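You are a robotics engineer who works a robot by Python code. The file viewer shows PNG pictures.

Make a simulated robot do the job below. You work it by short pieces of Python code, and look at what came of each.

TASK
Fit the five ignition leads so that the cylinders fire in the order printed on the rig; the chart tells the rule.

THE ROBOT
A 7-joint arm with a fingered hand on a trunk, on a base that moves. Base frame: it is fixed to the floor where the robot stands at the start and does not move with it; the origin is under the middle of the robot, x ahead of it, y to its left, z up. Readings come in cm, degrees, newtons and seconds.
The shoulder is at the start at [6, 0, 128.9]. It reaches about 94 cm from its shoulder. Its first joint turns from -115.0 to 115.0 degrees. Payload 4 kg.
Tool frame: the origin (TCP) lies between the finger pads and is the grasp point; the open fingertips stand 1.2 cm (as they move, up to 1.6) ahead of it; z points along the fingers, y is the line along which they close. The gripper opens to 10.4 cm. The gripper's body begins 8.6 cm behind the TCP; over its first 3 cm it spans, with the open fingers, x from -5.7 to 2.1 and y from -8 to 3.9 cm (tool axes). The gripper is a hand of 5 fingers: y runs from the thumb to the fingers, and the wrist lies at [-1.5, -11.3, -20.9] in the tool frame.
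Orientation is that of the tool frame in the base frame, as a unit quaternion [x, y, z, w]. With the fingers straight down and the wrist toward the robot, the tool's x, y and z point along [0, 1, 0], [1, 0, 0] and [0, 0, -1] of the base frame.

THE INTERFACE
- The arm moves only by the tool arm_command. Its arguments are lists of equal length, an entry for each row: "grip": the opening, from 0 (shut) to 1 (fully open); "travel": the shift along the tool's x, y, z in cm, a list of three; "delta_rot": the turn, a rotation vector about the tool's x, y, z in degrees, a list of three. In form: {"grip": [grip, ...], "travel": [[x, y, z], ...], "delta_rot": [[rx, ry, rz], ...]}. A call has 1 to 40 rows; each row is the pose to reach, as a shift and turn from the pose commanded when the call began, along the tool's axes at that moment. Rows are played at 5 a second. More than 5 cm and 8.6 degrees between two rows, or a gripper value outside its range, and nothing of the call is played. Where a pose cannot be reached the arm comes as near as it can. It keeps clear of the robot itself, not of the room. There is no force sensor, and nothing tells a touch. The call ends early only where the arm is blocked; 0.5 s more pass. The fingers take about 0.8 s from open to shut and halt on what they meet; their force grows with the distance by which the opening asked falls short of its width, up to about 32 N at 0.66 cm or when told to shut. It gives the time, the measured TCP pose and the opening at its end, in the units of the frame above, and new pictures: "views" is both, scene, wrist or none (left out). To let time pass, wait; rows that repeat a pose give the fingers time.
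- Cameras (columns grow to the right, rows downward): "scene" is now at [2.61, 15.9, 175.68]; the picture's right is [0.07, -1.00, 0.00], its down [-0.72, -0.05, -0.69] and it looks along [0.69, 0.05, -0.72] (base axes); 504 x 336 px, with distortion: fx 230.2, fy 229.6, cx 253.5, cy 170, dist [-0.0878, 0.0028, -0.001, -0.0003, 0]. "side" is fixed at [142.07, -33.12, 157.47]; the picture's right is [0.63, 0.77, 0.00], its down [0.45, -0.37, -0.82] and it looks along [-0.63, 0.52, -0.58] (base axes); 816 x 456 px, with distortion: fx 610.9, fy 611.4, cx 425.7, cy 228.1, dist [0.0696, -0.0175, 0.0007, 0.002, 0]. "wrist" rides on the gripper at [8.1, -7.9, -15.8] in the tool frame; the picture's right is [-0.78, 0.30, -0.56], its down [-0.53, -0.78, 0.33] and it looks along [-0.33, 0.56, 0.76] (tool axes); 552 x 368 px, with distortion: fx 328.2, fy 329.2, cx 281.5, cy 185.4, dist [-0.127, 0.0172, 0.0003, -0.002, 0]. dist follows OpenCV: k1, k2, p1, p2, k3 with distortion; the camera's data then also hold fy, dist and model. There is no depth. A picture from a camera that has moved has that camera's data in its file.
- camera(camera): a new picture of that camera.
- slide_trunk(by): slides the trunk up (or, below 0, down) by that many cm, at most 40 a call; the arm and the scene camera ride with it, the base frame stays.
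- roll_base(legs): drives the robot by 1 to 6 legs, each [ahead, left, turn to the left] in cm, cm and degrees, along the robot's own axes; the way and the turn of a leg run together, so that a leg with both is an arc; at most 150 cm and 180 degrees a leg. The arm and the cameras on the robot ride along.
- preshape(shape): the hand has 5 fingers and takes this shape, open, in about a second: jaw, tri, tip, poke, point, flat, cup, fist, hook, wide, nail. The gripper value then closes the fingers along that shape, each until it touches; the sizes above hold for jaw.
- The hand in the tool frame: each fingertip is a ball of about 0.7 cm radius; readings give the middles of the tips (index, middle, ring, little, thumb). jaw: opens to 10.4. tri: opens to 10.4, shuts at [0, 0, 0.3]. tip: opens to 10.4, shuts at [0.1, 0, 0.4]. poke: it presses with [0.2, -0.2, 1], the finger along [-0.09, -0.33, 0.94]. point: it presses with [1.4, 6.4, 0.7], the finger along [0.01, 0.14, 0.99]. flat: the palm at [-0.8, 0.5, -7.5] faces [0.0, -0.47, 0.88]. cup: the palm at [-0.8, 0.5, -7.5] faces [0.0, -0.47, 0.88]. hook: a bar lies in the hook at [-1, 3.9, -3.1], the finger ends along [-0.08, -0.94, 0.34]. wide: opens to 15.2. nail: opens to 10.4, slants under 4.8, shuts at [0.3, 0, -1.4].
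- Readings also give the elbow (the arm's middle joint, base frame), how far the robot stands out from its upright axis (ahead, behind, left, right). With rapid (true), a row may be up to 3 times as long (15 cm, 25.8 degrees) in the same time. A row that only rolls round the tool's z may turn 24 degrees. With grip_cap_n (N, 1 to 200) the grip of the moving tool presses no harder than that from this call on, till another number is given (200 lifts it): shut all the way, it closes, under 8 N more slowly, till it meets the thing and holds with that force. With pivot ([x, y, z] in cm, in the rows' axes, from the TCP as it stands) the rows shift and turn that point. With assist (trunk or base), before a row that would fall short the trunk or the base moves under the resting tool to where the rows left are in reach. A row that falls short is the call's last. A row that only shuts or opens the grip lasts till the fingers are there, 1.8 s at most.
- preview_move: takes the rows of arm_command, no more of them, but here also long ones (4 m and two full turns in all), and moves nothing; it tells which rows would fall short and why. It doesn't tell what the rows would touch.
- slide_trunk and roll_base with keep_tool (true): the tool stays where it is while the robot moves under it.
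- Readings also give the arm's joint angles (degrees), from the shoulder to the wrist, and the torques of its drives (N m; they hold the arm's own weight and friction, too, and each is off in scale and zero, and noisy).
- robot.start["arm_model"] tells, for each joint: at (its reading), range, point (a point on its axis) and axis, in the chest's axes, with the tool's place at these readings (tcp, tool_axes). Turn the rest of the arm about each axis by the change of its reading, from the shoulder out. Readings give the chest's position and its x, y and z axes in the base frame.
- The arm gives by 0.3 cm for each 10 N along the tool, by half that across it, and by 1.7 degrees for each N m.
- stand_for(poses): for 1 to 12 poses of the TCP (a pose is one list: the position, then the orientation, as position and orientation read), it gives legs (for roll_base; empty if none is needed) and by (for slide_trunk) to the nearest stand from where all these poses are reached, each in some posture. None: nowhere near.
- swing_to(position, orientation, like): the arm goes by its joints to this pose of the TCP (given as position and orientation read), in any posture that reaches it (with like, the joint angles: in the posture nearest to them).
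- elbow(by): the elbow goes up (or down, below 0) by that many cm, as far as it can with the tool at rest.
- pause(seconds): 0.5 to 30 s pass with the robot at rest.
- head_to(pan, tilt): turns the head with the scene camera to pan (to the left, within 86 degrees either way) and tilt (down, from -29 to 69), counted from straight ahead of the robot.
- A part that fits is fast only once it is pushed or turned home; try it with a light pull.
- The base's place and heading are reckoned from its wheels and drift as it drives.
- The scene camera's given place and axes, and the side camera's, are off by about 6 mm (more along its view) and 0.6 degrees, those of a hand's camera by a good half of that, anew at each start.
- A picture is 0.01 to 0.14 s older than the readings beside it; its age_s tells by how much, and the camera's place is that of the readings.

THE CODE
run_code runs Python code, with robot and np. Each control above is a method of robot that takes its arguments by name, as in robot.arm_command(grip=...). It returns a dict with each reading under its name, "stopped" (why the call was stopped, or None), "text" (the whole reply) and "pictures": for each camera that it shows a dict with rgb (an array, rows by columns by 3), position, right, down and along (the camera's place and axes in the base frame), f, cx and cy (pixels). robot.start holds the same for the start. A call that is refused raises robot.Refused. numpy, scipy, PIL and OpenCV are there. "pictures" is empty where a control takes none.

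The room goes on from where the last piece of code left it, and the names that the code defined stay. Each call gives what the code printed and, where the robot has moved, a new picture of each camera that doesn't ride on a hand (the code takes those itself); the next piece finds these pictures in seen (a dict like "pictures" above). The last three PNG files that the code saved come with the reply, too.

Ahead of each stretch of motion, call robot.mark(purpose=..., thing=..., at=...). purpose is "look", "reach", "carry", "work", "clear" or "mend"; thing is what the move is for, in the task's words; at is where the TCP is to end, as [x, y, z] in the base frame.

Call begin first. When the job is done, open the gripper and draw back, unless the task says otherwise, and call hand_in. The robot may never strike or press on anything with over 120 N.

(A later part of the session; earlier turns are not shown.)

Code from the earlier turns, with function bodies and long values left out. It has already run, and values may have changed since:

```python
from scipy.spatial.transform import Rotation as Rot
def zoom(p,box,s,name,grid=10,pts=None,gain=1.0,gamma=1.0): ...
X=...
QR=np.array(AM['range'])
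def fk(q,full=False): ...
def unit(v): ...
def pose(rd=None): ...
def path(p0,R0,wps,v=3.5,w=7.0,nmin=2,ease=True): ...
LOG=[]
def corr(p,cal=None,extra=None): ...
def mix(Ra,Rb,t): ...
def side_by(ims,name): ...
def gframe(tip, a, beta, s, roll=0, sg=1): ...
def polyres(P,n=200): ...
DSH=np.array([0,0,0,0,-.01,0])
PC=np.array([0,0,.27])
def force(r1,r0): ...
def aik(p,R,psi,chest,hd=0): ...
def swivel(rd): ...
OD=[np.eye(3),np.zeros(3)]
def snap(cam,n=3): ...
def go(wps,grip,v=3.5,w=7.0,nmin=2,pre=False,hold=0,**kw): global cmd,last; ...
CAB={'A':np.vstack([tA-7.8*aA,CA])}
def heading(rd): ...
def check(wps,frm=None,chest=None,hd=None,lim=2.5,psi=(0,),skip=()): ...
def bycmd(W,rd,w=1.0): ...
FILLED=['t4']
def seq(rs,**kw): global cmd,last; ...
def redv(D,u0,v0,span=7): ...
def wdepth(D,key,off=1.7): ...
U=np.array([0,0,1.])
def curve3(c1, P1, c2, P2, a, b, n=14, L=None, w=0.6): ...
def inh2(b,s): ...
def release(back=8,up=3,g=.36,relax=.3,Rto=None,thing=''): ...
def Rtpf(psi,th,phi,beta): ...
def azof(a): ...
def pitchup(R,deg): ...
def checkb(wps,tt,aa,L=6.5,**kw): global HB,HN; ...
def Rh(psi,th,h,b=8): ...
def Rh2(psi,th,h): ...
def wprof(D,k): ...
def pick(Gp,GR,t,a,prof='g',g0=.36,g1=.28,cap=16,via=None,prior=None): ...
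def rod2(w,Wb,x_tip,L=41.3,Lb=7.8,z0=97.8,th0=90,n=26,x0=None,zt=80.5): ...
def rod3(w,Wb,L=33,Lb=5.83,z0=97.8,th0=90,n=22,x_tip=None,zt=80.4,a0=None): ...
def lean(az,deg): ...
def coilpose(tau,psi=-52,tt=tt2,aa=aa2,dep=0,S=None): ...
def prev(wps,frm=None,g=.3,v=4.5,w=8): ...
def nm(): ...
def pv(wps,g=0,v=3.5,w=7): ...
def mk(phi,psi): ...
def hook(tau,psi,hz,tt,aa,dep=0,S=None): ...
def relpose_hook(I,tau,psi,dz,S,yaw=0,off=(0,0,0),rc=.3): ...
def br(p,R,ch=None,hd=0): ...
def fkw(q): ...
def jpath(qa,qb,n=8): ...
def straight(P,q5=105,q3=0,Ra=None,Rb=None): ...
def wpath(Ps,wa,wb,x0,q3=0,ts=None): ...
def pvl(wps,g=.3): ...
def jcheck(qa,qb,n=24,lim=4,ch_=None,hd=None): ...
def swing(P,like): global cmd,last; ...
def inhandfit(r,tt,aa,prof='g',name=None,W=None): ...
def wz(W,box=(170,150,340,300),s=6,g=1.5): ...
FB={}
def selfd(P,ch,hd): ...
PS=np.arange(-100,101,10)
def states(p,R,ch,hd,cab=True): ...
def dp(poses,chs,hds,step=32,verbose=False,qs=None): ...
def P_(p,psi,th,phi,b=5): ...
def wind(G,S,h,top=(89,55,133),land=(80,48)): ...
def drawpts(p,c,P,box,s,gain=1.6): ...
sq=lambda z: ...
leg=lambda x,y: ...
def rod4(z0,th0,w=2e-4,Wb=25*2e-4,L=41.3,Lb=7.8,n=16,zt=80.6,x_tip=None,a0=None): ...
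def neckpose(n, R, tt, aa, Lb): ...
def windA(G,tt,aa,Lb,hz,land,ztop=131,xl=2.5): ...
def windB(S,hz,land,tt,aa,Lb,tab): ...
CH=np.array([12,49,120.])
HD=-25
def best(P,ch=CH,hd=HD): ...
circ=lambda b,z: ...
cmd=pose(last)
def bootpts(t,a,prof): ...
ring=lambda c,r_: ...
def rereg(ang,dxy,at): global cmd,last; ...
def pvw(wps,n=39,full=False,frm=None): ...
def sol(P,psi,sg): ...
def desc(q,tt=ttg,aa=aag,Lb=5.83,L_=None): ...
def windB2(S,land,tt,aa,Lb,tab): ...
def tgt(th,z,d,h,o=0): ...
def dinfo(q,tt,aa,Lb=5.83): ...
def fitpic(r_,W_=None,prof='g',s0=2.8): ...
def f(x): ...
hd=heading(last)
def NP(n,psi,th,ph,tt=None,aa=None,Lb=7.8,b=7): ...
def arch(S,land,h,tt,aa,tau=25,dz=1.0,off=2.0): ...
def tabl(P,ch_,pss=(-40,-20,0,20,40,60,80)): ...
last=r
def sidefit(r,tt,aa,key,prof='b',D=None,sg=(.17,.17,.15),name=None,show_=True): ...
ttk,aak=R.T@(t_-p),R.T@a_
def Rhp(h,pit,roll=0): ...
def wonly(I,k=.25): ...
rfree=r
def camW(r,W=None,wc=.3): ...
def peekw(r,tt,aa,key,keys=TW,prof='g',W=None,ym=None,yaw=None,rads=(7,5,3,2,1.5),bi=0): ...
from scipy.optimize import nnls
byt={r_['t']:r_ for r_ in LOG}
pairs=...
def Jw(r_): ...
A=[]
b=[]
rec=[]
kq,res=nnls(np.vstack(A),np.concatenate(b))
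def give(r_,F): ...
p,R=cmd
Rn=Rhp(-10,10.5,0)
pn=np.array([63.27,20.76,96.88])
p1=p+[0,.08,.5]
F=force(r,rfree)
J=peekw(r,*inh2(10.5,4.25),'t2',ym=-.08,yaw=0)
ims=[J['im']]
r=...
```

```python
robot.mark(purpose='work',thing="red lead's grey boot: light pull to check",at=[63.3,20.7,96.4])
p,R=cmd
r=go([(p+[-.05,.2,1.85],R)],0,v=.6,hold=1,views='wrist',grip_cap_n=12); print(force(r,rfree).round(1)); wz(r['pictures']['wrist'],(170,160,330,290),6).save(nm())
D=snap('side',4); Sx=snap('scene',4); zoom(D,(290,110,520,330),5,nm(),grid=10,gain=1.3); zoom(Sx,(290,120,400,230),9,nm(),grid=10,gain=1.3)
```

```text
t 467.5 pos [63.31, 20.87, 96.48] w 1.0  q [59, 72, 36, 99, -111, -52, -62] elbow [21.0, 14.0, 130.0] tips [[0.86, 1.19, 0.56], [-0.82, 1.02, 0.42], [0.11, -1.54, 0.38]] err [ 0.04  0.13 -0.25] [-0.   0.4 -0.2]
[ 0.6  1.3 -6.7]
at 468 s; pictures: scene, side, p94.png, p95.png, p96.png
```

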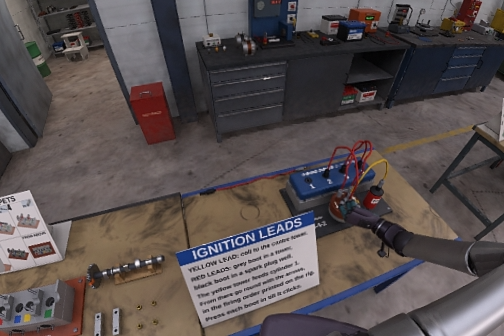

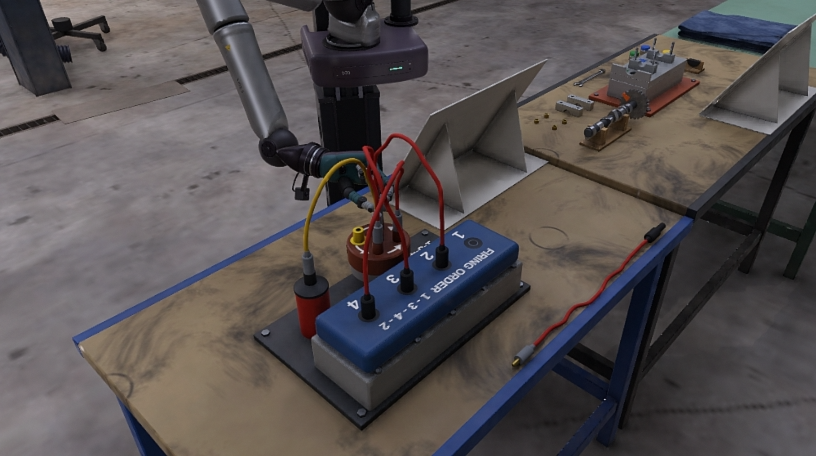

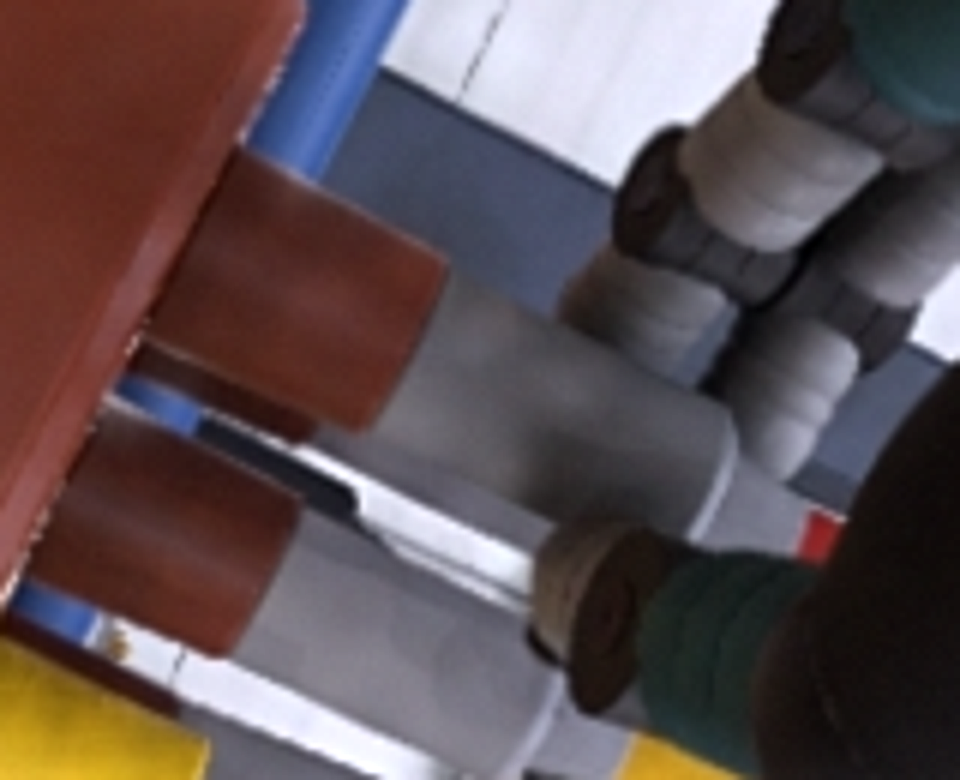

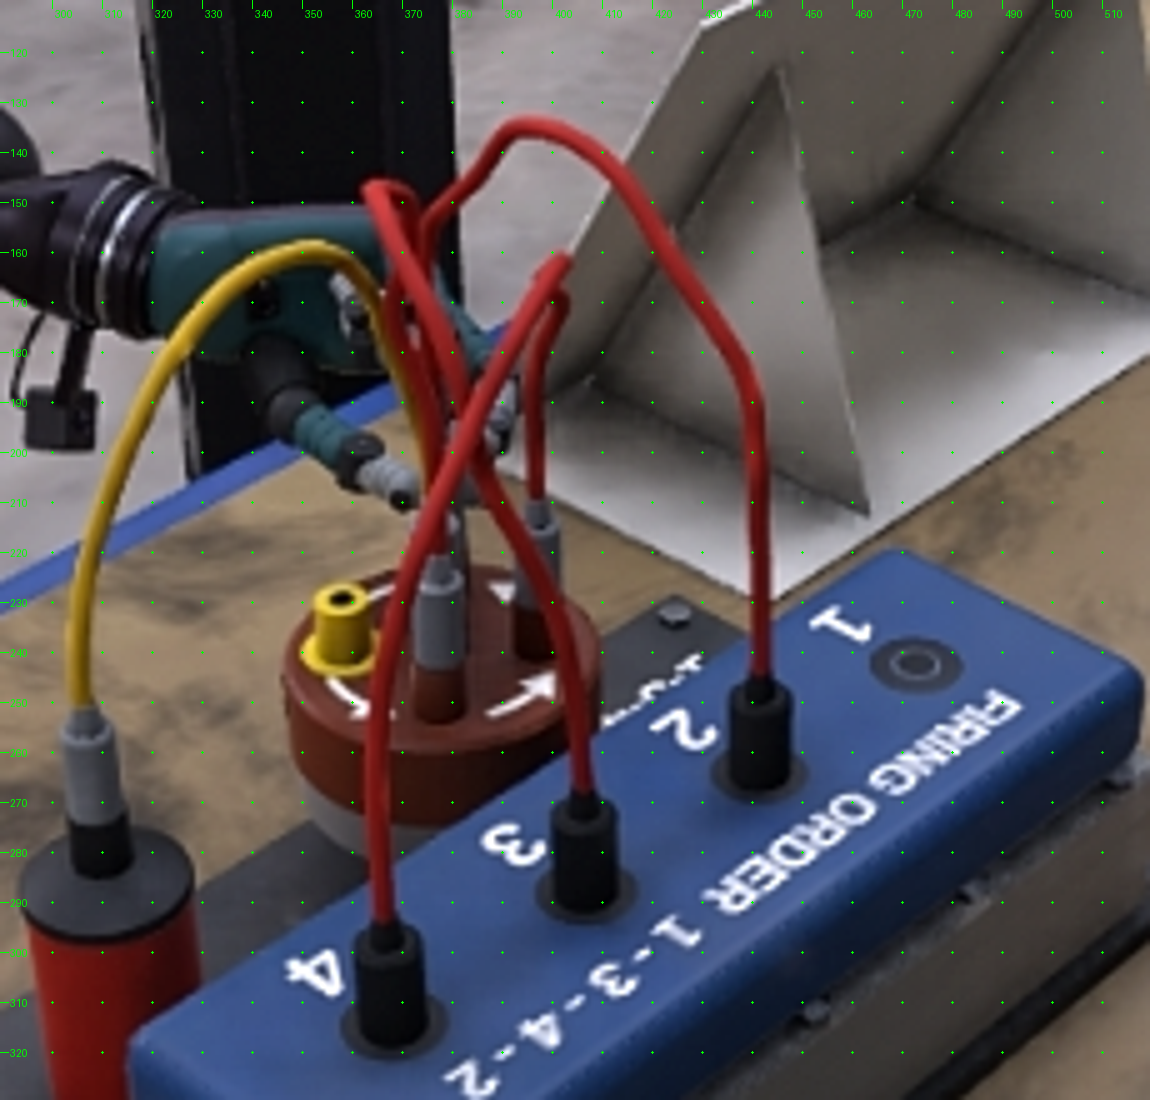

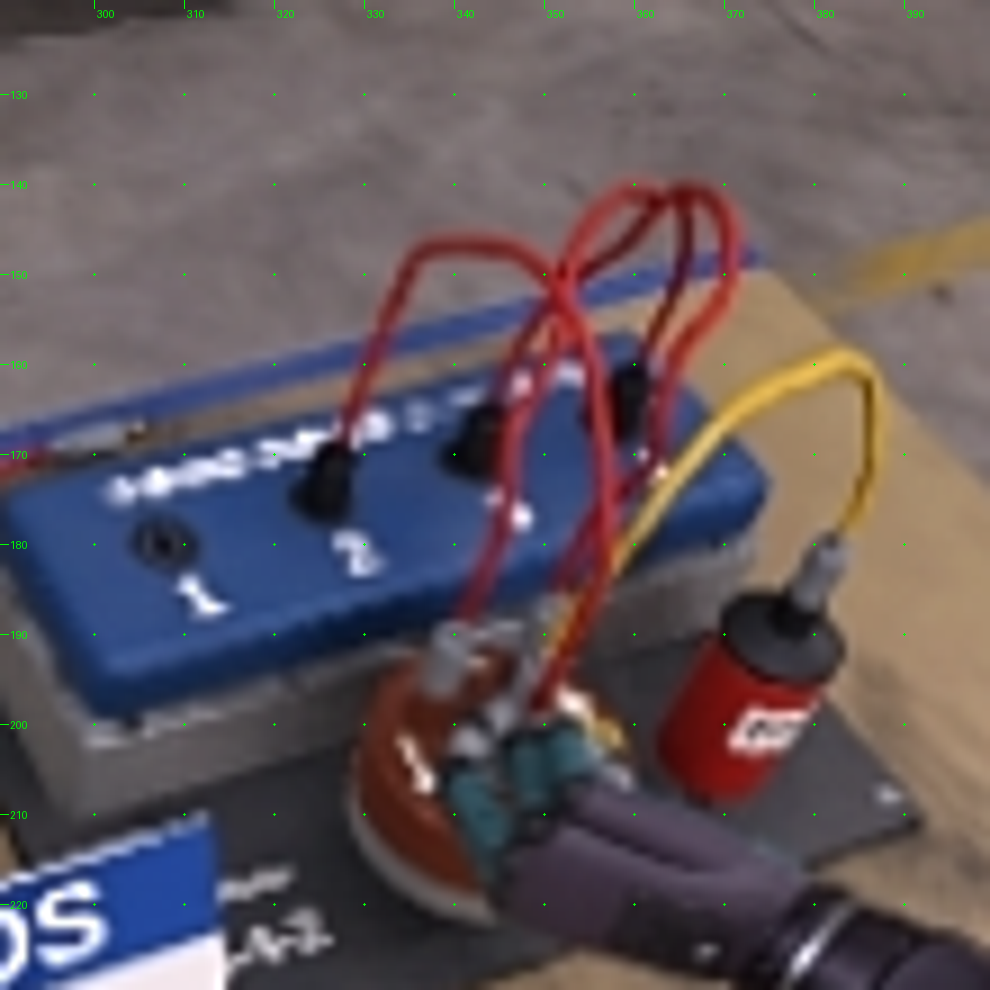

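```python
import inspect
D=snap('side',2); Sx=snap('scene',2)
zoom(D,(0,0,816,456),1.6,'a.png',grid=50,gain=1.3); zoom(Sx,(0,0,504,336),2.4,'b.png',grid=50,gain=1.3)
print(FB['Db'],FB['Dg'],PC,CH,HD,hd,PS,DSH,OD)
```

```text
(array([90.03928902, 76.96956527, 81.24976392]), array([-0.14454114,  0.98949728, -0.00173079]), 'b', <Cam object at 0x7fca848968f0>) (array([97.58082557, 22.6103354 , 81.08992845]), array([ 0.14129719, -0.98996536, -0.00192208]), 'g', <Cam object at 0x7fca84897750>) [0.   0.   0.27] [ 12.  49. 120.] -25 -24.16656109236611 [-100  -90  -80  -70  -60  -50  -40  -30  -20  -10    0   10   20   30
   40   50   60   70   80   90  100] [ 0.    0.    0.    0.   -0.01  0.  ] [array([[ 9.99999940e-01, -3.47434775e-04,  0.00000000e+00],
       [ 3.47434775e-04,  9.99999940e-01,  0.00000000e+00],
       [ 0.00000000e+00,  0.00000000e+00,  1.00000000e+00]]), array([-0.77669194,  0.20334103,  0.        ])]
at 468 s; pictures: a.png, b.png
```

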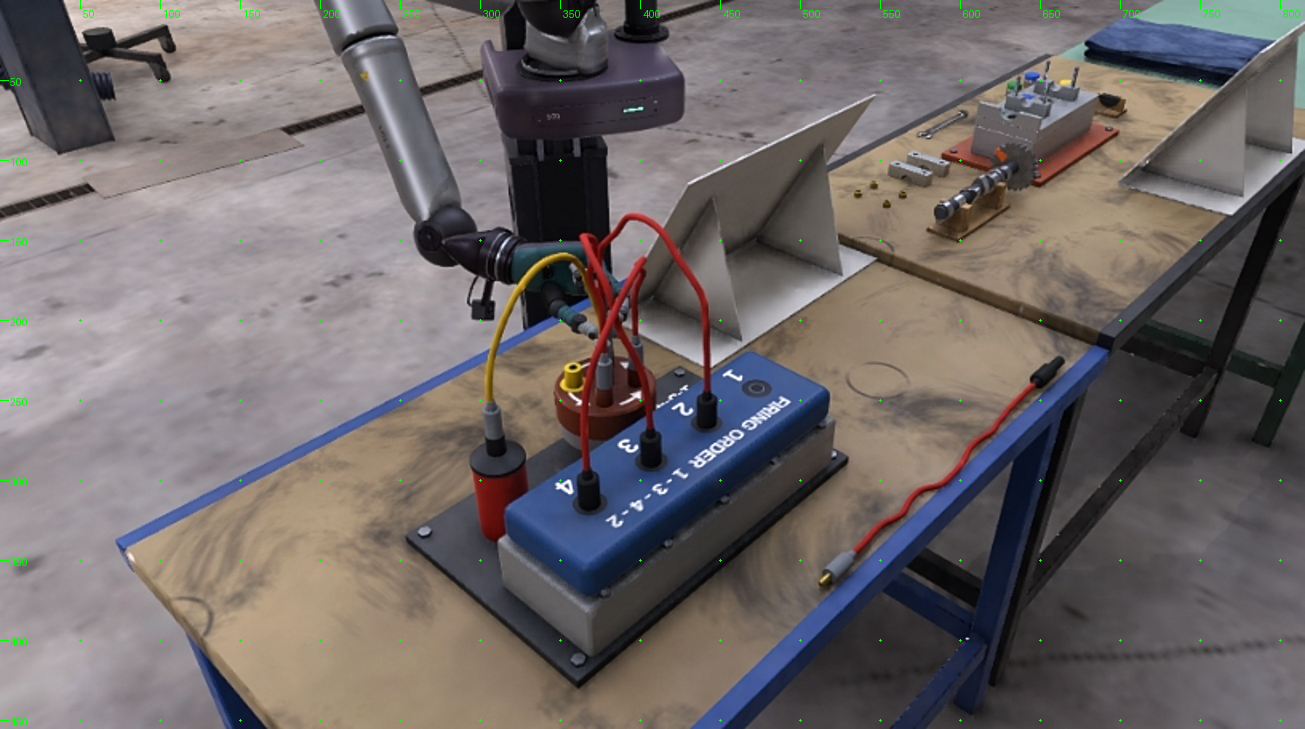

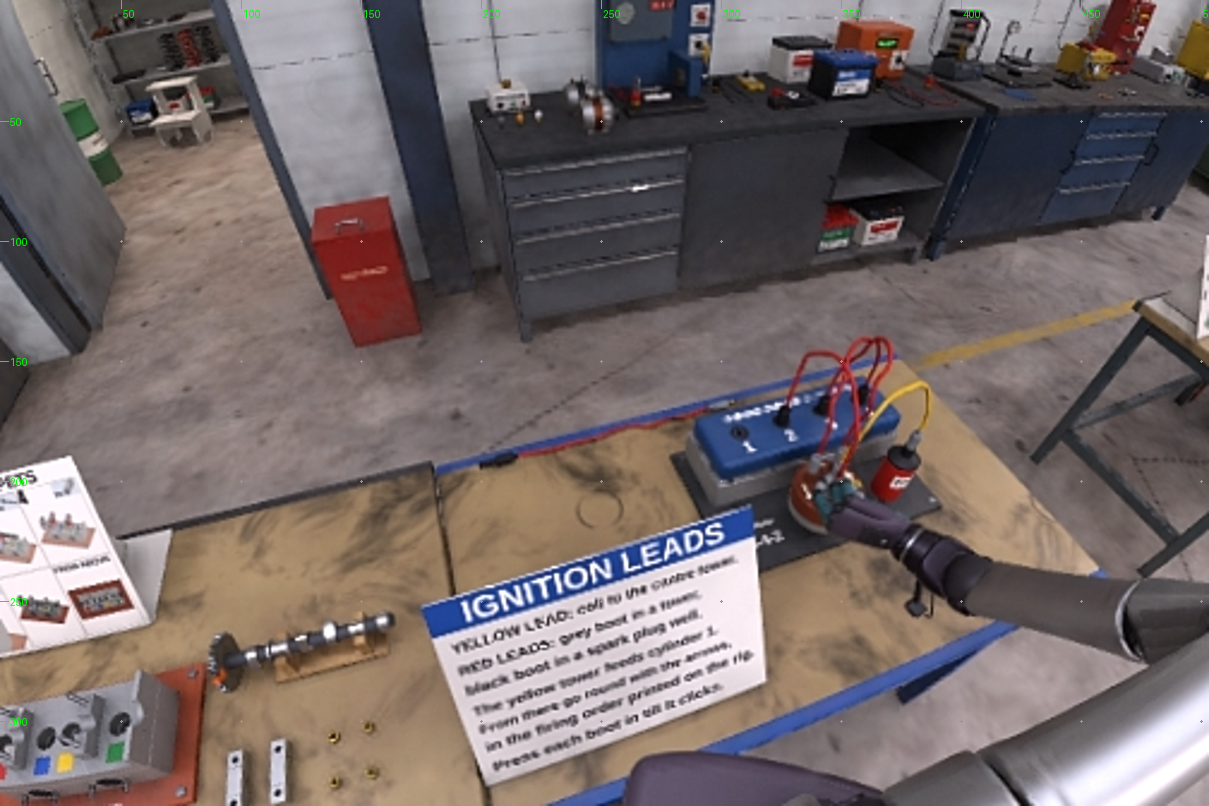

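```python
FILLED.append('t2')
cD=corr(D,None,DSH); cS=corr(Sx)
P1=np.array([(441.7,245),(441.5,205),(440,188),(434,175),(424,161),(414,144),(404,137),(394,134.5),(385,145),(376,153),(374,165),(378,200)])
P2=np.array([(327.5,169),(331,159),(335,149),(339,146.7),(347,147.5),(352,153),(355.5,162),(357,175),(354.5,188),(349.5,199)])-[.9,0]
a=X['w2']+[0,0,4.5]; b=X['t2']+[0,0,4.3]
Cc=curve3(cD,P1,cS,P2,a,b,n=16,L=41.3); print(Cc.round(1))
CAB['C']=Cc
side_by([drawpts(D,cD,[(polyres(C,40),col) for C,col in zip(CAB.values(),[(0,255,0),(0,255,255),(255,255,255),(255,0,255)])],(290,110,480,320),4),drawpts(Sx,cS,[(polyres(C,40),col) for C,col in zip(CAB.values(),[(0,255,0),(0,255,255),(255,255,255),(255,0,255)])],(290,125,400,230),8)],'a.png')
for k in 'ABY': print(k,CAB[k].round(1).tolist())
print(len(LOG))
for r in LOG[-62:]:
    if 'cmd' in r:
        p,R=r['cmd']; print(r['t'],p.round(1),'z',R[:,2].round(2),'x',R[:,0].round(2),np.round(r['joint angles']).astype(int).tolist(),r['gripper_width'],np.round(r['chest position'],1).tolist())
```

```text
, 12.5, 102.3], [81.9, 12.8, 99.5], [81.8, 13.0, 96.7]]
Y [[69.6, 2.1, 98.2], [69.6, 2.3, 100.8], [69.7, 2.9, 103.4], [69.9, 3.7, 105.9], [70.0, 4.9, 108.2], [69.6, 6.8, 109.9], [68.9, 9.1, 110.9], [68.3, 11.6, 110.8], [67.5, 13.8, 109.7], [67.3, 15.4, 107.6], [66.9, 16.4, 105.3], [66.4, 17.2, 102.8], [66.3, 17.8, 100.3], [66.4, 18.3, 97.8]]
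133
259.5 [50.5 25.  84. ] z [ 0.11 -0.41 -0.91] x [-0.23  0.88 -0.42] [-69, 83, 2, 64, 114, -51, -82] 0.43 [13.2, -21.3, 128.7]
266.8 [51.5 21.  90.8] z [ 0.   -0.05 -1.  ] x [-0.03  1.   -0.05] [-68, 65, -6, 90, 106, -30, -50] 4.44 [13.1, -21.4, 128.4]
272.1 [ 66.8 -10.4  86.4] z [ 0.19  0.18 -0.97] x [ 0.33 -0.94 -0.11] [8, 82, 36, 68, 141, -67, 12] 3.58 [13.5, -21.5, 128.7]
275.4 [67.7 -9.5 82. ] z [ 0.21  0.15 -0.97] x [ 0.41 -0.91 -0.05] [3, 88, 34, 62, 137, -66, 11] 1.4 [13.5, -21.5, 128.7]
280.0 [68.3  3.7 97. ] z [0.76 0.65 0.04] x [ 0.49 -0.53 -0.69] [-26, 73, -18, 102, 128, 75, 65] 0.63 [13.3, -21.4, 128.4]
287.1 [ 60.4 -11.8  87.4] z [ 0.16  0.06 -0.98] x [ 0.37 -0.93 -0.  ] [-46, 81, -45, 82, 50, 68, 144] 5.11 [13.4, -21.3, 128.3]
291.6 [ 61.7 -13.1  81.3] z [ 0.03 -0.08 -1.  ] x [ 0.37 -0.93  0.09] [-41, 96, -46, 61, 46, 79, 156] 1.1 [13.4, -21.3, 128.8]
296.3 [68.3  3.7 96.7] z [ 0.9   0.43 -0.03] x [ 0.34 -0.77 -0.54] [-55, 78, -37, 110, 159, 70, 78] 1.1 [13.4, -21.2, 128.4]
298.2 [68.7  2.8 96.2] z [ 0.89  0.46 -0.05] x [ 0.2  -0.48 -0.85] [-41, 80, -32, 104, 148, 87, 92] 1.1 [13.4, -21.3, 128.4]
300.6 [69.2  1.7 95.9] z [ 0.88  0.48 -0.02] x [-0.01 -0.03 -1.  ] [-20, 85, -16, 94, 134, 98, 102] 1.11 [13.3, -21.5, 128.4]
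302.0 [69.2  1.7 93.9] z [ 0.88  0.48 -0.02] x [-0.01 -0.03 -1.  ] [-20, 87, -15, 91, 134, 99, 101] 0.98 [13.0, -21.7, 128.6]
305.3 [69.2  1.7 96.3] z [ 0.88  0.48 -0.02] x [-0.01 -0.03 -1.  ] [-20, 84, -15, 94, 133, 98, 101] 0.98 [13.3, -21.4, 128.5]
307.1 [69.2  1.7 94.4] z [ 0.88  0.48 -0.02] x [-0.01 -0.03 -1.  ] [-19, 86, -15, 92, 134, 98, 101] 0.78 [13.1, -21.6, 128.4]
308.7 [69.2  1.7 96. ] z [ 0.88  0.48 -0.02] x [-0.01 -0.03 -1.  ] [-20, 84, -16, 94, 134, 98, 101] 0.63 [13.5, -21.4, 128.6]
311.6 [ 59.6  -3.5 104.8] z [ 0.86  0.46 -0.23] x [-0.19 -0.13 -0.97] [-19, 63, -21, 124, 122, 97, 103] 3.18 [13.4, -21.5, 128.8]
315.5 [50.  18.5 93. ] z [ 0.11 -0.23 -0.97] x [-0.42  0.87 -0.25] [-64, 60, 0, 99, 85, -32, -58] 3.16 [13.2, -21.4, 128.6]
318.0 [54.6 23.2 86.1] z [ 0.7  -0.53 -0.48] x [-0.32  0.37 -0.87] [-78, 90, -7, 68, 87, -60, -90] 3.47 [13.3, -21.3, 128.5]
320.8 [57.7 20.9 83.6] z [ 0.64 -0.6  -0.48] x [-0.27  0.4  -0.87] [-74, 95, -8, 60, 91, -62, -93] 0.81 [13.2, -21.1, 128.7]
322.7 [58.1 20.6 83.5] z [ 0.64 -0.6  -0.48] x [-0.27  0.4  -0.87] [-74, 95, -8, 61, 90, -61, -93] 2.35 [13.2, -21.1, 128.7]
324.3 [58.4 20.3 83.6] z [ 0.64 -0.6  -0.48] x [-0.27  0.4  -0.87] [-74, 95, -8, 61, 90, -61, -92] 1.05 [13.2, -21.1, 128.7]
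328.5 [66.1 18.2 98.3] z [ 0.98  0.05 -0.17] x [-0.17  0.02 -0.99] [-82, 89, -42, 98, 27, -65, -43] 0.9 [13.2, -21.2, 128.6]
329.4 [65.6 17.9 97.3] z [ 0.97  0.04 -0.22] x [-0.22 -0.03 -0.97] [-82, 88, -41, 99, 23, -62, -42] 0.9 [13.2, -21.2, 128.6]
330.3 [65.5 17.9 97.4] z [ 0.96  0.04 -0.26] x [-0.26 -0.06 -0.96] [-82, 86, -42, 100, 20, -59, -41] 0.9 [13.2, -21.2, 128.6]
332.1 [65.5 17.8 96.1] z [ 0.96  0.04 -0.26] x [-0.26 -0.06 -0.96] [-82, 88, -41, 98, 21, -59, -42] 0.77 [13.2, -21.2, 128.6]
333.3 [65.6 17.8 95.3] z [ 0.96  0.04 -0.26] x [-0.26 -0.06 -0.96] [-82, 88, -41, 98, 22, -60, -42] 0.74 [13.2, -21.4, 128.6]
336.2 [66.2 18.2 96.2] z [ 0.96  0.04 -0.26] x [-0.26 -0.06 -0.96] [-81, 88, -41, 97, 20, -59, -42] 1.13 [13.3, -21.3, 128.6]
338.1 [66.2 18.3 94.3] z [ 0.96  0.04 -0.26] x [-0.26 -0.06 -0.96] [-80, 89, -40, 95, 22, -59, -43] 1.14 [13.1, -21.7, 128.7]
341.3 [66.2 18.1 96.7] z [ 0.98  0.05 -0.21] x [-0.21  0.01 -0.98] [-81, 89, -41, 97, 25, -64, -43] 0.86 [13.3, -21.3, 128.5]
343.1 [66.3 18.  94.7] z [ 0.98  0.05 -0.21] x [-0.21  0.01 -0.98] [-80, 92, -40, 94, 27, -64, -44] 0.66 [12.9, -21.6, 128.7]
344.6 [66.2 18.  96.5] z [ 0.98  0.05 -0.21] x [-0.21  0.01 -0.98] [-81, 90, -41, 96, 25, -63, -42] 0.47 [13.4, -21.2, 128.7]
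349.6 [ 59.5  16.  119. ] z [-0.05  0.07 -1.  ] x [-0.55  0.83  0.09] [-60, 27, -25, 101, 31, 19, -16] 3.98 [13.2, -21.4, 128.7]
362.0 [86.9 65.3 84.6] z [-0.01  0.09 -1.  ] x [-0.15  0.98  0.09] [-42, 76, -10, 55, 38, 14, -24] 3.72 [11.6, 50.3, 119.8]
365.1 [87.1 65.5 81.3] z [-0.01  0.09 -1.  ] x [-0.12  0.99  0.09] [-43, 81, -12, 51, 39, 13, -20] 1.08 [11.6, 50.3, 119.8]
373.2 [ 76.3  50.1 133.4] z [ 0.9  -0.44  0.09] x [-0.08  0.04  1.  ] [-15, 48, 56, 86, 54, -116, 25] 0.82 [11.7, 50.2, 119.5]
385.1 [ 76.3  50.1 133.4] z [ 0.9  -0.44  0.09] x [-0.08  0.04  1.  ] [-36, 37, 21, 86, 77, -99, 33] 0.9 [11.6, 50.3, 119.6]
391.9 [ 69.6  35.1 128. ] z [ 0.88 -0.48  0.07] x [-0.31 -0.44  0.84] [-15, 21, 23, 108, 85, -72, 64] 0.86 [11.6, 50.2, 119.6]
395.0 [ 64.5  24.9 118.4] z [ 0.74 -0.67  0.02] x [-0.67 -0.73  0.1 ] [-63, 25, -59, 119, 102, -10, 105] 0.0 [11.4, 49.8, 119.6]
395.9 [ 64.5  24.9 118.4] z [ 0.74 -0.67  0.02] x [-0.67 -0.73  0.1 ] [-63, 25, -58, 119, 102, -10, 105] 9.62 [11.5, 49.8, 119.6]
402.4 [81.3 45.9 87.5] z [-0.08  0.1  -0.99] x [-0.62  0.78  0.12] [-9, 70, 8, 61, -136, -38, 97] 9.57 [11.5, 49.7, 119.7]
409.0 [81.5 46.1 81.4] z [-0.08  0.1  -0.99] x [-0.62  0.78  0.12] [-9, 79, 9, 56, -136, -35, 94] 1.73 [11.6, 49.9, 119.8]
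414.9 [ 80.8  38.2 140.4] z [0.83 0.55 0.08] x [-0.11  0.02  0.99] [14, 20, 28, 100, -16, -34, 94] 1.54 [11.5, 49.8, 119.6]
420.7 [ 56.   26.9 129. ] z [ 0.79 -0.61  0.03] x [0.01 0.05 1.  ] [-10, 13, 18, 128, 77, -88, 50] 1.54 [11.4, 49.8, 119.7]
426.1 [ 78.2  23.7 107.3] z [-0.11 -0.98 -0.17] x [ 0.89 -0.02 -0.45] [-26, 76, -5, 62, 70, -98, -70] 1.57 [11.5, 49.8, 119.7]
428.1 [78.4 22.  98.6] z [-0.14 -0.98 -0.11] x [ 0.46  0.04 -0.89] [-24, 79, -5, 68, 65, -81, -92] 1.58 [11.5, 49.8, 119.7]
430.4 [79.9 21.9 97.3] z [-0.17 -0.98 -0.13] x [ 0.21  0.09 -0.97] [-23, 77, -3, 66, 68, -72, -109] 1.57 [11.5, 49.8, 119.7]
432.3 [80.8 21.8 96. ] z [-0.19 -0.97 -0.13] x [ 0.05  0.12 -0.99] [-22, 78, -1, 62, 71, -68, -121] 1.51 [11.4, 49.9, 119.6]
434.6 [80.7 21.7 93.3] z [-0.19 -0.97 -0.13] x [ 0.05  0.12 -0.99] [-22, 82, -2, 59, 70, -68, -120] 1.49 [11.4, 50.0, 119.7]
438.3 [80.7 22.  96.8] z [-0.19 -0.97 -0.13] x [ 0.05  0.12 -0.99] [-22, 77, -1, 63, 71, -68, -121] 1.07 [11.5, 49.8, 119.7]
440.3 [80.7 21.8 94. ] z [-0.19 -0.97 -0.13] x [ 0.05  0.12 -0.99] [-22, 80, -2, 60, 70, -68, -120] 1.0 [11.3, 50.0, 119.6]
441.8 [80.7 22.  96. ] z [-0.19 -0.97 -0.13] x [ 0.05  0.12 -0.99] [-22, 78, -1, 63, 71, -68, -120] 0.91 [11.7, 49.7, 119.6]
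449.4 [47. 24. 92.] z [ 0.89  0.08 -0.45] x [-0.45 -0.04 -0.89] [60, 62, 17, 106, -132, -65, -52] 4.0 [11.4, 49.6, 119.5]
451.2 [52.6 25.2 84.9] z [ 0.88 -0.17 -0.43] x [-0.42  0.13 -0.9 ] [63, 78, 25, 107, -112, -47, -66] 3.76 [11.4, 49.6, 119.5]
453.5 [55.  24.7 83.5] z [ 0.86 -0.18 -0.47] x [-0.46  0.11 -0.88] [59, 79, 26, 104, -110, -44, -64] 1.23 [11.4, 49.6, 119.5]
456.6 [63.3 20.6 98.3] z [ 0.97 -0.17 -0.19] x [-0.2  -0.02 -0.98] [58, 68, 36, 100, -111, -51, -61] 1.23 [11.4, 49.6, 119.7]
457.5 [63.2 20.8 97.4] z [ 0.97 -0.17 -0.19] x [-0.19 -0.01 -0.98] [58, 70, 35, 100, -110, -51, -63] 1.23 [11.4, 49.6, 119.7]
458.8 [63.3 20.8 96. ] z [ 0.97 -0.17 -0.14] x [-0.15 -0.01 -0.99] [59, 74, 36, 99, -111, -52, -66] 1.23 [11.4, 49.8, 119.8]
459.7 [63.3 20.7 96.6] z [ 0.97 -0.17 -0.14] x [-0.15 -0.01 -0.99] [59, 73, 36, 99, -111, -52, -65] 1.23 [11.4, 49.6, 119.8]
461.0 [63.3 20.6 95.4] z [ 0.97 -0.17 -0.14] x [-0.15 -0.01 -0.99] [59, 74, 35, 98, -112, -52, -66] 1.15 [11.4, 49.7, 119.8]
464.1 [63.3 20.8 96.9] z [ 0.97 -0.17 -0.18] x [-0.18  0.03 -0.98] [59, 72, 35, 99, -111, -52, -62] 1.1 [11.4, 49.6, 119.9]
465.9 [63.3 20.5 94.9] z [ 0.97 -0.17 -0.18] x [-0.18  0.03 -0.98] [59, 74, 36, 97, -112, -53, -63] 0.93 [11.2, 49.7, 119.8]
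467.5 [63.3 20.7 96.7] z [ 0.97 -0.17 -0.18] x [-0.18  0.03 -0.98] [59, 72, 36, 99, -111, -52, -62] 1.0 [11.4, 49.6, 119.9]
at 468 s; pictures: a.png
```

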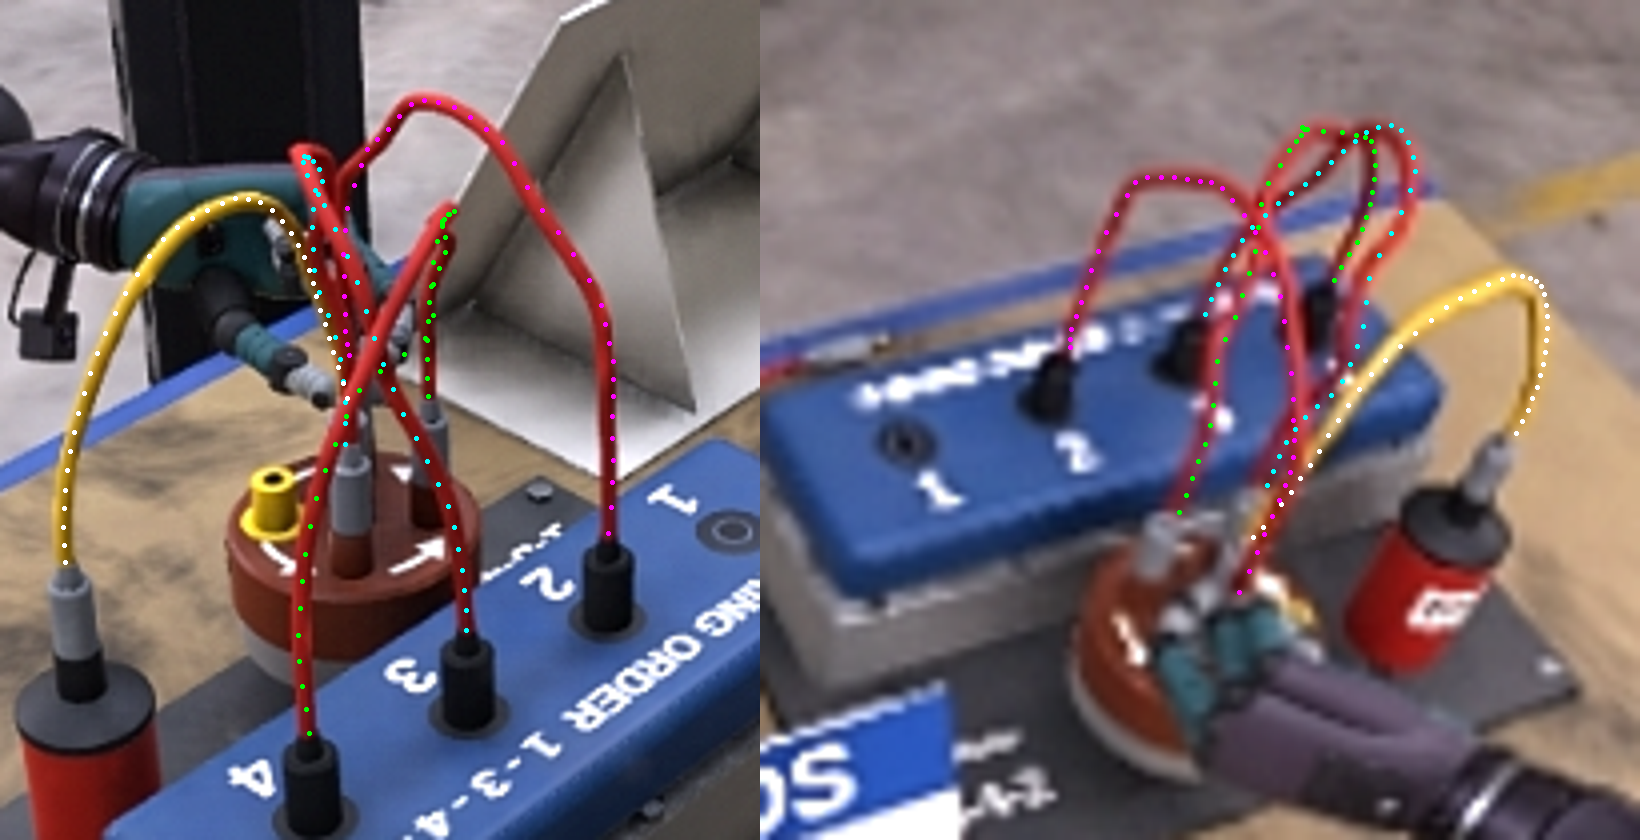

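```python
print(CAB['C'].round(1).tolist()); print(QR.tolist()); print(ttk,aak)
ch=np.array(last['chest position']); hd=heading(last); print(ch,hd)
tD=FB['Db'][0]+[.25,.22,0]; aD=FB['Db'][1]
G=gframe(tD,aD,7,5.25); print(G[0].round(2))
for s in states(*G,ch,hd):
    if s[1][1]>0 and s[2]%20==0: print(s[2],s[1].round().astype(int),round(s[3]),round(s[4],1))
ttb=np.array([5.38,-.1,.88]); aab=unit(np.array([.993,-.025,.12]))
n0=G[0]+G[1]@(ttb-aab*7.8); print('neck',n0.round(2))
```

```text
[[80.7, 21.5, 96.9], [80.1, 22.2, 99.6], [80.0, 22.2, 102.4], [80.5, 21.7, 105.2], [80.8, 20.9, 107.9], [79.0, 20.7, 110.0], [76.8, 20.5, 111.6], [74.5, 20.7, 113.1], [71.7, 20.8, 113.3], [69.1, 20.9, 112.7], [67.1, 20.7, 110.7], [65.3, 20.6, 108.6], [64.6, 20.0, 105.8], [64.8, 19.6, 103.0], [64.5, 19.7, 100.3], [63.6, 20.5, 97.8]]
[[-112.0, 112.0], [-18.0, 155.0], [-147.0, 147.0], [2.0, 152.0], [-164.0, 164.0], [-115.0, 115.0], [-172.0, 172.0]]
[ 5.57592869 -0.25531703  1.08755836] [ 0.9914648  -0.03005547  0.12686302]
[ 11.44  49.58 119.86] -24.171787592975445
[91.05 71.96 81.53]
-100 [ -30  107   97   22 -112   41   27] 20 -2.5
-100 [ -30  107   97   22   68  -41 -153] 19 -2.5
-80 [ -30  103   77   22   86  -37 -152] 20 -0.8
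-80 [-30 103  77  22 -94  37  28] 20 -0.8
-60 [ -31   99   58   22  106  -33 -152] 20 0.7
-60 [-31  99  58  22 -74  33  28] 20 0.7
-40 [-34  97  39  22 -51  30  24] 20 1.4
-40 [ -34   97   39   22  129  -30 -156] 16 1.4
-20 [-37  95  19  22 -26  27  18] 20 1.9
-20 [ -37   95   19   22  154  -27 -162] 10 1.9
0 [-41  94   0  22   1  27  10] 20 2.3
20 [-45  95 -19  22  28  28   2] 20 2.5
40 [-48  97 -39  22  53  30  -4] 20 1.8
40 [ -48   97  -39   22 -127  -30  176] -4 1.8
60 [-50  99 -58  22  75  33  -7] 20 0.3
60 [ -50   99  -58   22 -105  -33  173] -1 0.3
80 [-52 103 -77  22  95  37  -7] 20 -1.4
80 [-52 103 -77  22 -85 -37 173] -1 -1.4
100 [-52 107 -97  22 113  41  -6] 20 -3.2
100 [-52 107 -97  22 -67 -41 174] -2 -3.2
neck [91.49 69.65 81.3 ]
at 468 s; pictures: none, as the robot has not moved
```

```python
ttk,aak=ttb,aab
def liftD(n0,psi0,hz=-35,ks=(0,0,.05,.17,.35,.55,.72,.85,.95,1,1),land=(53.5,26.5)):
    ph=psi0-hz; o=[]
    N=[(n0[0],n0[1]-.3,83.5),(n0[0]-.2,n0[1]-1.3,87),(n0[0]-.4,n0[1]-3.3,93),(90.5,63,101),(90,59,110),(89.3,55,119),(87.5,51,127),(83,46.5,131),(72,41,131),(61.5,32,130.5),(land[0],land[1],129)]
    TH=[-7,-22,-42,-56,-71,-82,-88,-90,-90,-90,-90]
    return [NP(n,psi0,th,ph*k) for n,th,k in zip(N,TH,ks)]
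psi0=azof(aD)
L=liftD(n0,psi0)
pp,RR=path(*G,L,ease=False); print(len(pp))
b,tr=dp([G]+list(zip(pp,RR)),ch,hd,verbose=2,qs=np.array([-45,95,-19,22,28,28,2])); print(b)
```

```text
34
0 [91. 72. 82.] [-45  95 -19  22  28  28   2] psi 20 m 20 c 2.5
2 [91. 71. 86.] [-36  87   0  32  34  26 -16] psi 0 m 30 c 4.2
4 [91. 70. 90.] [-25  84  20  39  36  25 -28] psi -20 m 37 c 4.7
6 [91. 68. 94.] [-10  87  49  46  19  21 -30] psi -50 m 44 c 4.6
8 [90. 66. 99.] [  4  96  75  59 -17  10 -11] psi -80 m 57 c 2.0
10 [ 90.  63. 105.] [ 11 100  83  70 -22  -2  -8] psi -90 m 55 c 1.5
12 [ 90.  61. 109.] [ 15  99  83  79 -28 -19   4] psi -90 m 56 c 1.2
14 [ 90.  59. 113.] [ 15  97  83  85 -24 -36   5] psi -90 m 58 c 1.9
16 [ 89.  57. 118.] [ 12  88  78  89 -15 -56  12] psi -80 m 59 c 4.9
18 [ 89.  55. 122.] [  4  72  66  89   3 -72  25] psi -60 m 43 c 5.9
20 [ 88.  53. 127.] [ -7  56  51  87  27 -79  33] psi -40 m 36 c 7.8
22 [ 86.  50. 131.] [-22  44  29  83  53 -80  37] psi -20 m 35 c 8.6
24 [ 82.  46. 133.] [-42  37   0  85  75 -78  39] psi 0 m 37 c 9.9
26 [ 75.  43. 133.] [-42  32   0  94  79 -85  41] psi 0 m 30 c 9.0
28 [ 69.  39. 133.] [-41  26   0 104  82 -89  44] psi 0 m 26 c 10.5
30 [ 64.  35. 133.] [-37  20   0 113  81 -89  48] psi 0 m 26 c 14.3
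32 [ 59.  30. 133.] [-32  13   0 123  79 -87  52] psi 0 m 28 c 18.4
34 [ 53.  27. 131.] [-26   7   0 134  74 -84  57] psi 0 m 18 c 19.1
5.4
at 468 s; pictures: none, as the robot has not moved
```

```python
print('swivel now',swivel(last))
Gpre=(G[0]+[0,0,4.0],G[1])
qpre={ps:sol(Gpre,ps,1) for ps in (0,10,20,30)}; print({k:v.round() for k,v in qpre.items()})
p,R=cmd; h=unit(np.r_[R[:2,2],0])
for P in [((55,24,110),Rhp(-10,20)),((55,26,116),Rhp(-12,25)),((56,28,120),Rhp(-15,30)),((58,30,121),Rhp(-20,35))]:
    P=(np.array(P[0],float),P[1])
    wps=[(p-.3*U-3*h+.4*U,R),(p-6.5*h+3*U,R),P]
    check(wps,psi=(swivel(last),),skip=('t2','cabC'))
    for ps in (-60,-40,-20,0):
        c=[s for s in aik(*P,ps,ch,hd) if s[1][5]<0 and s[1][1]>0]
        if c: print('  ',ps,c[0][1].round(),end=' '); jcheck(c[0][1],qpre[10])
print(pvw([(p-6.5*h+3*U,R),(np.array([55,26,116.]),Rhp(-12,25))],full=True)[0])
```

```text
swivel now -36
{0: array([-41.,  87.,  -0.,  29.,   1.,  26.,  10.]), 10: array([-43.,  88., -10.,  29.,  15.,  27.,   5.]), 20: array([-46.,  88., -20.,  29.,  30.,  28.,  -0.]), 30: array([-48.,  89., -29.,  29.,  43.,  29.,  -4.])}
8 rows, margin 32 {}
   -60 [  91.   66.   72.  119. -153.  -32.  -13.] ends [ 55.  24. 110.] [91. 72. 86.] sink 5.9 dev 29.2 {'table': (-1.8, 'itip', 17), 'block': (-7.4, 'tbase', 16), 'cap': (-2.8, 'tip1', 9), 'plate': (-2.7, 'itip', 16), 'chart': (3.9, 'arm', 20), 'tY': (1.5, 'tmid', 8), 't2': (-3.9, 'wrist', 12), 't3': (-1.5, 'palm', 9), 't4': (-3.8, 'heel', 11), 'tC': (-4.1, 'palm', 8), 'w2': (-1.8, 'lmcp', 13), 'cabA': (-2.9, 'heel', 11), 'cabB': (-0.9, 'palm', 9), 'cabY': (-3.2, 'palm', 8), 'cabC': (-3.7, 'flange', 11)}
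   -40 [  83.   50.   57.  119. -126.  -44.  -34.] ends [ 55.  24. 110.] [91. 72. 86.] sink 0.9 dev 28.5 {'table': (3.3, 'ttip', 20), 'block': (-5.6, 'ttip', 14), 'cap': (2.6, 'tip1', 10), 'plate': (3.0, 'ttip', 17), 't2': (0.2, 'flange', 11), 't3': (-2.4, 'palm', 10), 't4': (-1.8, 'flange', 13), 'tC': (-1.3, 'heel', 10), 'w2': (-2.8, 'palm', 14), 'w3': (0.9, 'lpip', 11), 'cabA': (-2.9, 'flange', 12), 'cabB': (-3.7, 'palm', 9), 'cabY': (-3.8, 'palm', 8), 'cabC': (-4.3, 'wrist', 12)}
   -20 [  65.   38.   34.  119. -109.  -59.  -44.] ends [ 55.  24. 110.] [91. 72. 86.] sink 0.0 dev 28.7 {'block': (-0.0, 'ttip', 14), 't2': (0.9, 'cam', 10), 't3': (0.9, 'tbase', 9), 't4': (2.9, 'heel', 11), 'tC': (2.8, 'tbase', 8), 'w2': (-2.2, 'tbase', 13), 'w3': (-0.5, 'mtip', 10), 'cabA': (-3.2, 'flange', 12), 'cabB': (-3.3, 'palm', 8), 'cabY': (-2.6, 'palm', 8), 'cabC': (-3.9, 'palm', 13)}
   0 [ 37.  33.  -0. 119. -97. -76. -48.] ends [ 55.  24. 110.] [91. 72. 86.] sink 0.0 dev 28.5 {'t2': (1.4, 'cam', 9), 't3': (2.9, 'itip', 5), 't4': (3.2, 'cam', 10), 'tC': (3.5, 'itip', 4), 'w2': (1.1, 'tmid', 12), 'w3': (1.3, 'ttip', 10), 'cabA': (-3.3, 'palm', 9), 'cabB': (-1.3, 'tbase', 7), 'cabY': (-1.3, 'tmid', 6), 'cabC': (-3.6, 'flange', 10)}
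9 rows, margin 23 {}
   -60 [  96.   59.   85.  121. -160.  -30.   10.] ends [ 55.  26. 116.] [91. 72. 86.] sink 3.5 dev 28.9 {'table': (0.6, 'itip', 19), 'block': (-7.0, 'tip1', 14), 'cap': (3.4, 'tip1', 10), 'plate': (-0.1, 'ttip', 18), 't2': (0.2, 'flange', 11), 't3': (0.5, 'heel', 11), 't4': (-2.0, 'heel', 11), 'tC': (-0.1, 'flange', 11), 'w2': (-1.4, 'mtip', 11), 'w3': (3.8, 'lpip', 10), 'cabA': (-3.1, 'heel', 11), 'cabB': (-0.5, 'palm', 8), 'cabY': (-0.9, 'heel', 9), 'cabC': (-3.4, 'flange', 10)}
   -40 [  91.   42.   72.  121. -130.  -40.  -15.] ends [ 55.  26. 116.] [91. 72. 86.] sink 0.0 dev 29.2 {'block': (-2.0, 'ttip', 15), 't3': (3.0, 'tmid', 10), 't4': (3.0, 'flange', 13), 'w2': (-1.6, 'palm', 14), 'w3': (1.4, 'mtip', 10), 'cabA': (-3.0, 'flange', 13), 'cabB': (-2.9, 'palm', 9), 'cabY': (-0.7, 'heel', 10), 'cabC': (-3.6, 'wrist', 13)}
   -20 [  76.   26.   49.  121. -112.  -55.  -27.] ends [ 55.  26. 116.] [91. 72. 86.] sink 0.0 dev 29.9 {'w2': (2.1, 'tmid', 14), 'w3': (2.9, 'ttip', 12), 'cabA': (-2.1, 'palm', 11), 'cabB': (-1.4, 'tmid', 8), 'cabY': (2.2, 'tip1', 7), 'cabC': (-3.1, 'flange', 13)}
   0 [  34.   19.   -0.  121. -100.  -72.  -32.] ends [ 55.  26. 116.] [91. 72. 86.] sink 0.0 dev 29.3 {'cabA': (-0.8, 'ttip', 8), 'cabB': (0.8, 'tip1', 6), 'cabC': (-0.6, 'tbase', 10)}
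11 rows, margin 16 {}
   -60 [  96.   55.   95.  121. -171.  -28.   34.] ends [ 56.  28. 120.] [91. 72. 86.] sink 2.2 dev 27.8 {'table': (2.0, 'mtip', 20), 'block': (-3.6, 'tip1', 15), 'plate': (2.0, 'ttip', 18), 't4': (2.2, 'flange', 13), 'w2': (-0.6, 'palm', 13), 'cabA': (-1.7, 'heel', 11), 'cabB': (1.7, 'heel', 9), 'cabY': (2.6, 'flange', 10), 'cabC': (-3.5, 'heel', 9)}
   -40 [  96.   37.   85.  121. -136.  -36.    5.] ends [ 56.  28. 120.] [91. 72. 86.] sink 0.0 dev 29.0 {'block': (0.2, 'tip1', 16), 'w2': (-0.0, 'tip1', 13), 'cabA': (-2.2, 'palm', 11), 'cabB': (0.6, 'heel', 11), 'cabY': (3.6, 'flange', 11), 'cabC': (-3.4, 'palm', 12)}
   -20 [  88.   20.   68.  121. -115.  -50.  -10.] ends [ 56.  28. 120.] [91. 72. 86.] sink 0.0 dev 30.5 {'cabA': (0.9, 'tmid', 11), 'cabB': (2.5, 'tip1', 10), 'cabC': (-0.0, 'flange', 14)}
   0 [  28.    9.   -0.  121. -102.  -67.  -16.] ends [ 56.  28. 120.] [91. 72. 86.] sink 0.0 dev 29.1 {}
11 rows, margin 18 {}
   -60 [ 92.  53. 100. 121. 170. -23.  64.] ends [ 58.  30. 121.] [91. 72. 86.] sink 0.0 dev 26.8 {'table': (3.9, 'mtip', 23), 'block': (-0.5, 'lmcp', 16), 'w2': (1.1, 'imcp', 11), 'cabA': (-0.6, 'cam', 12), 'cabB': (-1.3, 'cam', 11), 'cabY': (-1.6, 'cam', 10), 'cabC': (-1.8, 'tbase', 8)}
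   -40 [  94.   36.   92.  121. -144.  -28.   24.] ends [ 58.  30. 121.] [91. 72. 86.] sink 0.0 dev 27.3 {'block': (1.2, 'tip1', 16), 'w2': (2.3, 'ttip', 12), 'cabA': (1.1, 'palm', 11), 'cabC': (-2.0, 'heel', 12)}
   -20 [  91.   18.   79.  121. -117.  -41.    4.] ends [ 58.  30. 121.] [91. 72. 86.] sink 0.0 dev 29.2 {'cabA': (3.8, 'tip1', 11), 'cabC': (2.0, 'flange', 14)}
   0 [  21.    5.   -0.  121. -102.  -57.   -4.] ends [ 58.  30. 121.] [91. 72. 86.] sink 0.0 dev 27.2 {}
every row is in reach
fingertips at the last pose, as now bent (base frame): [[56.1, 27.0, 115.0], [56.7, 26.6, 116.6], [50.9, 26.4, 121.1], [51.0, 26.3, 122.3], [55.7, 24.3, 115.8]]
at 468 s; pictures: scene, side
```

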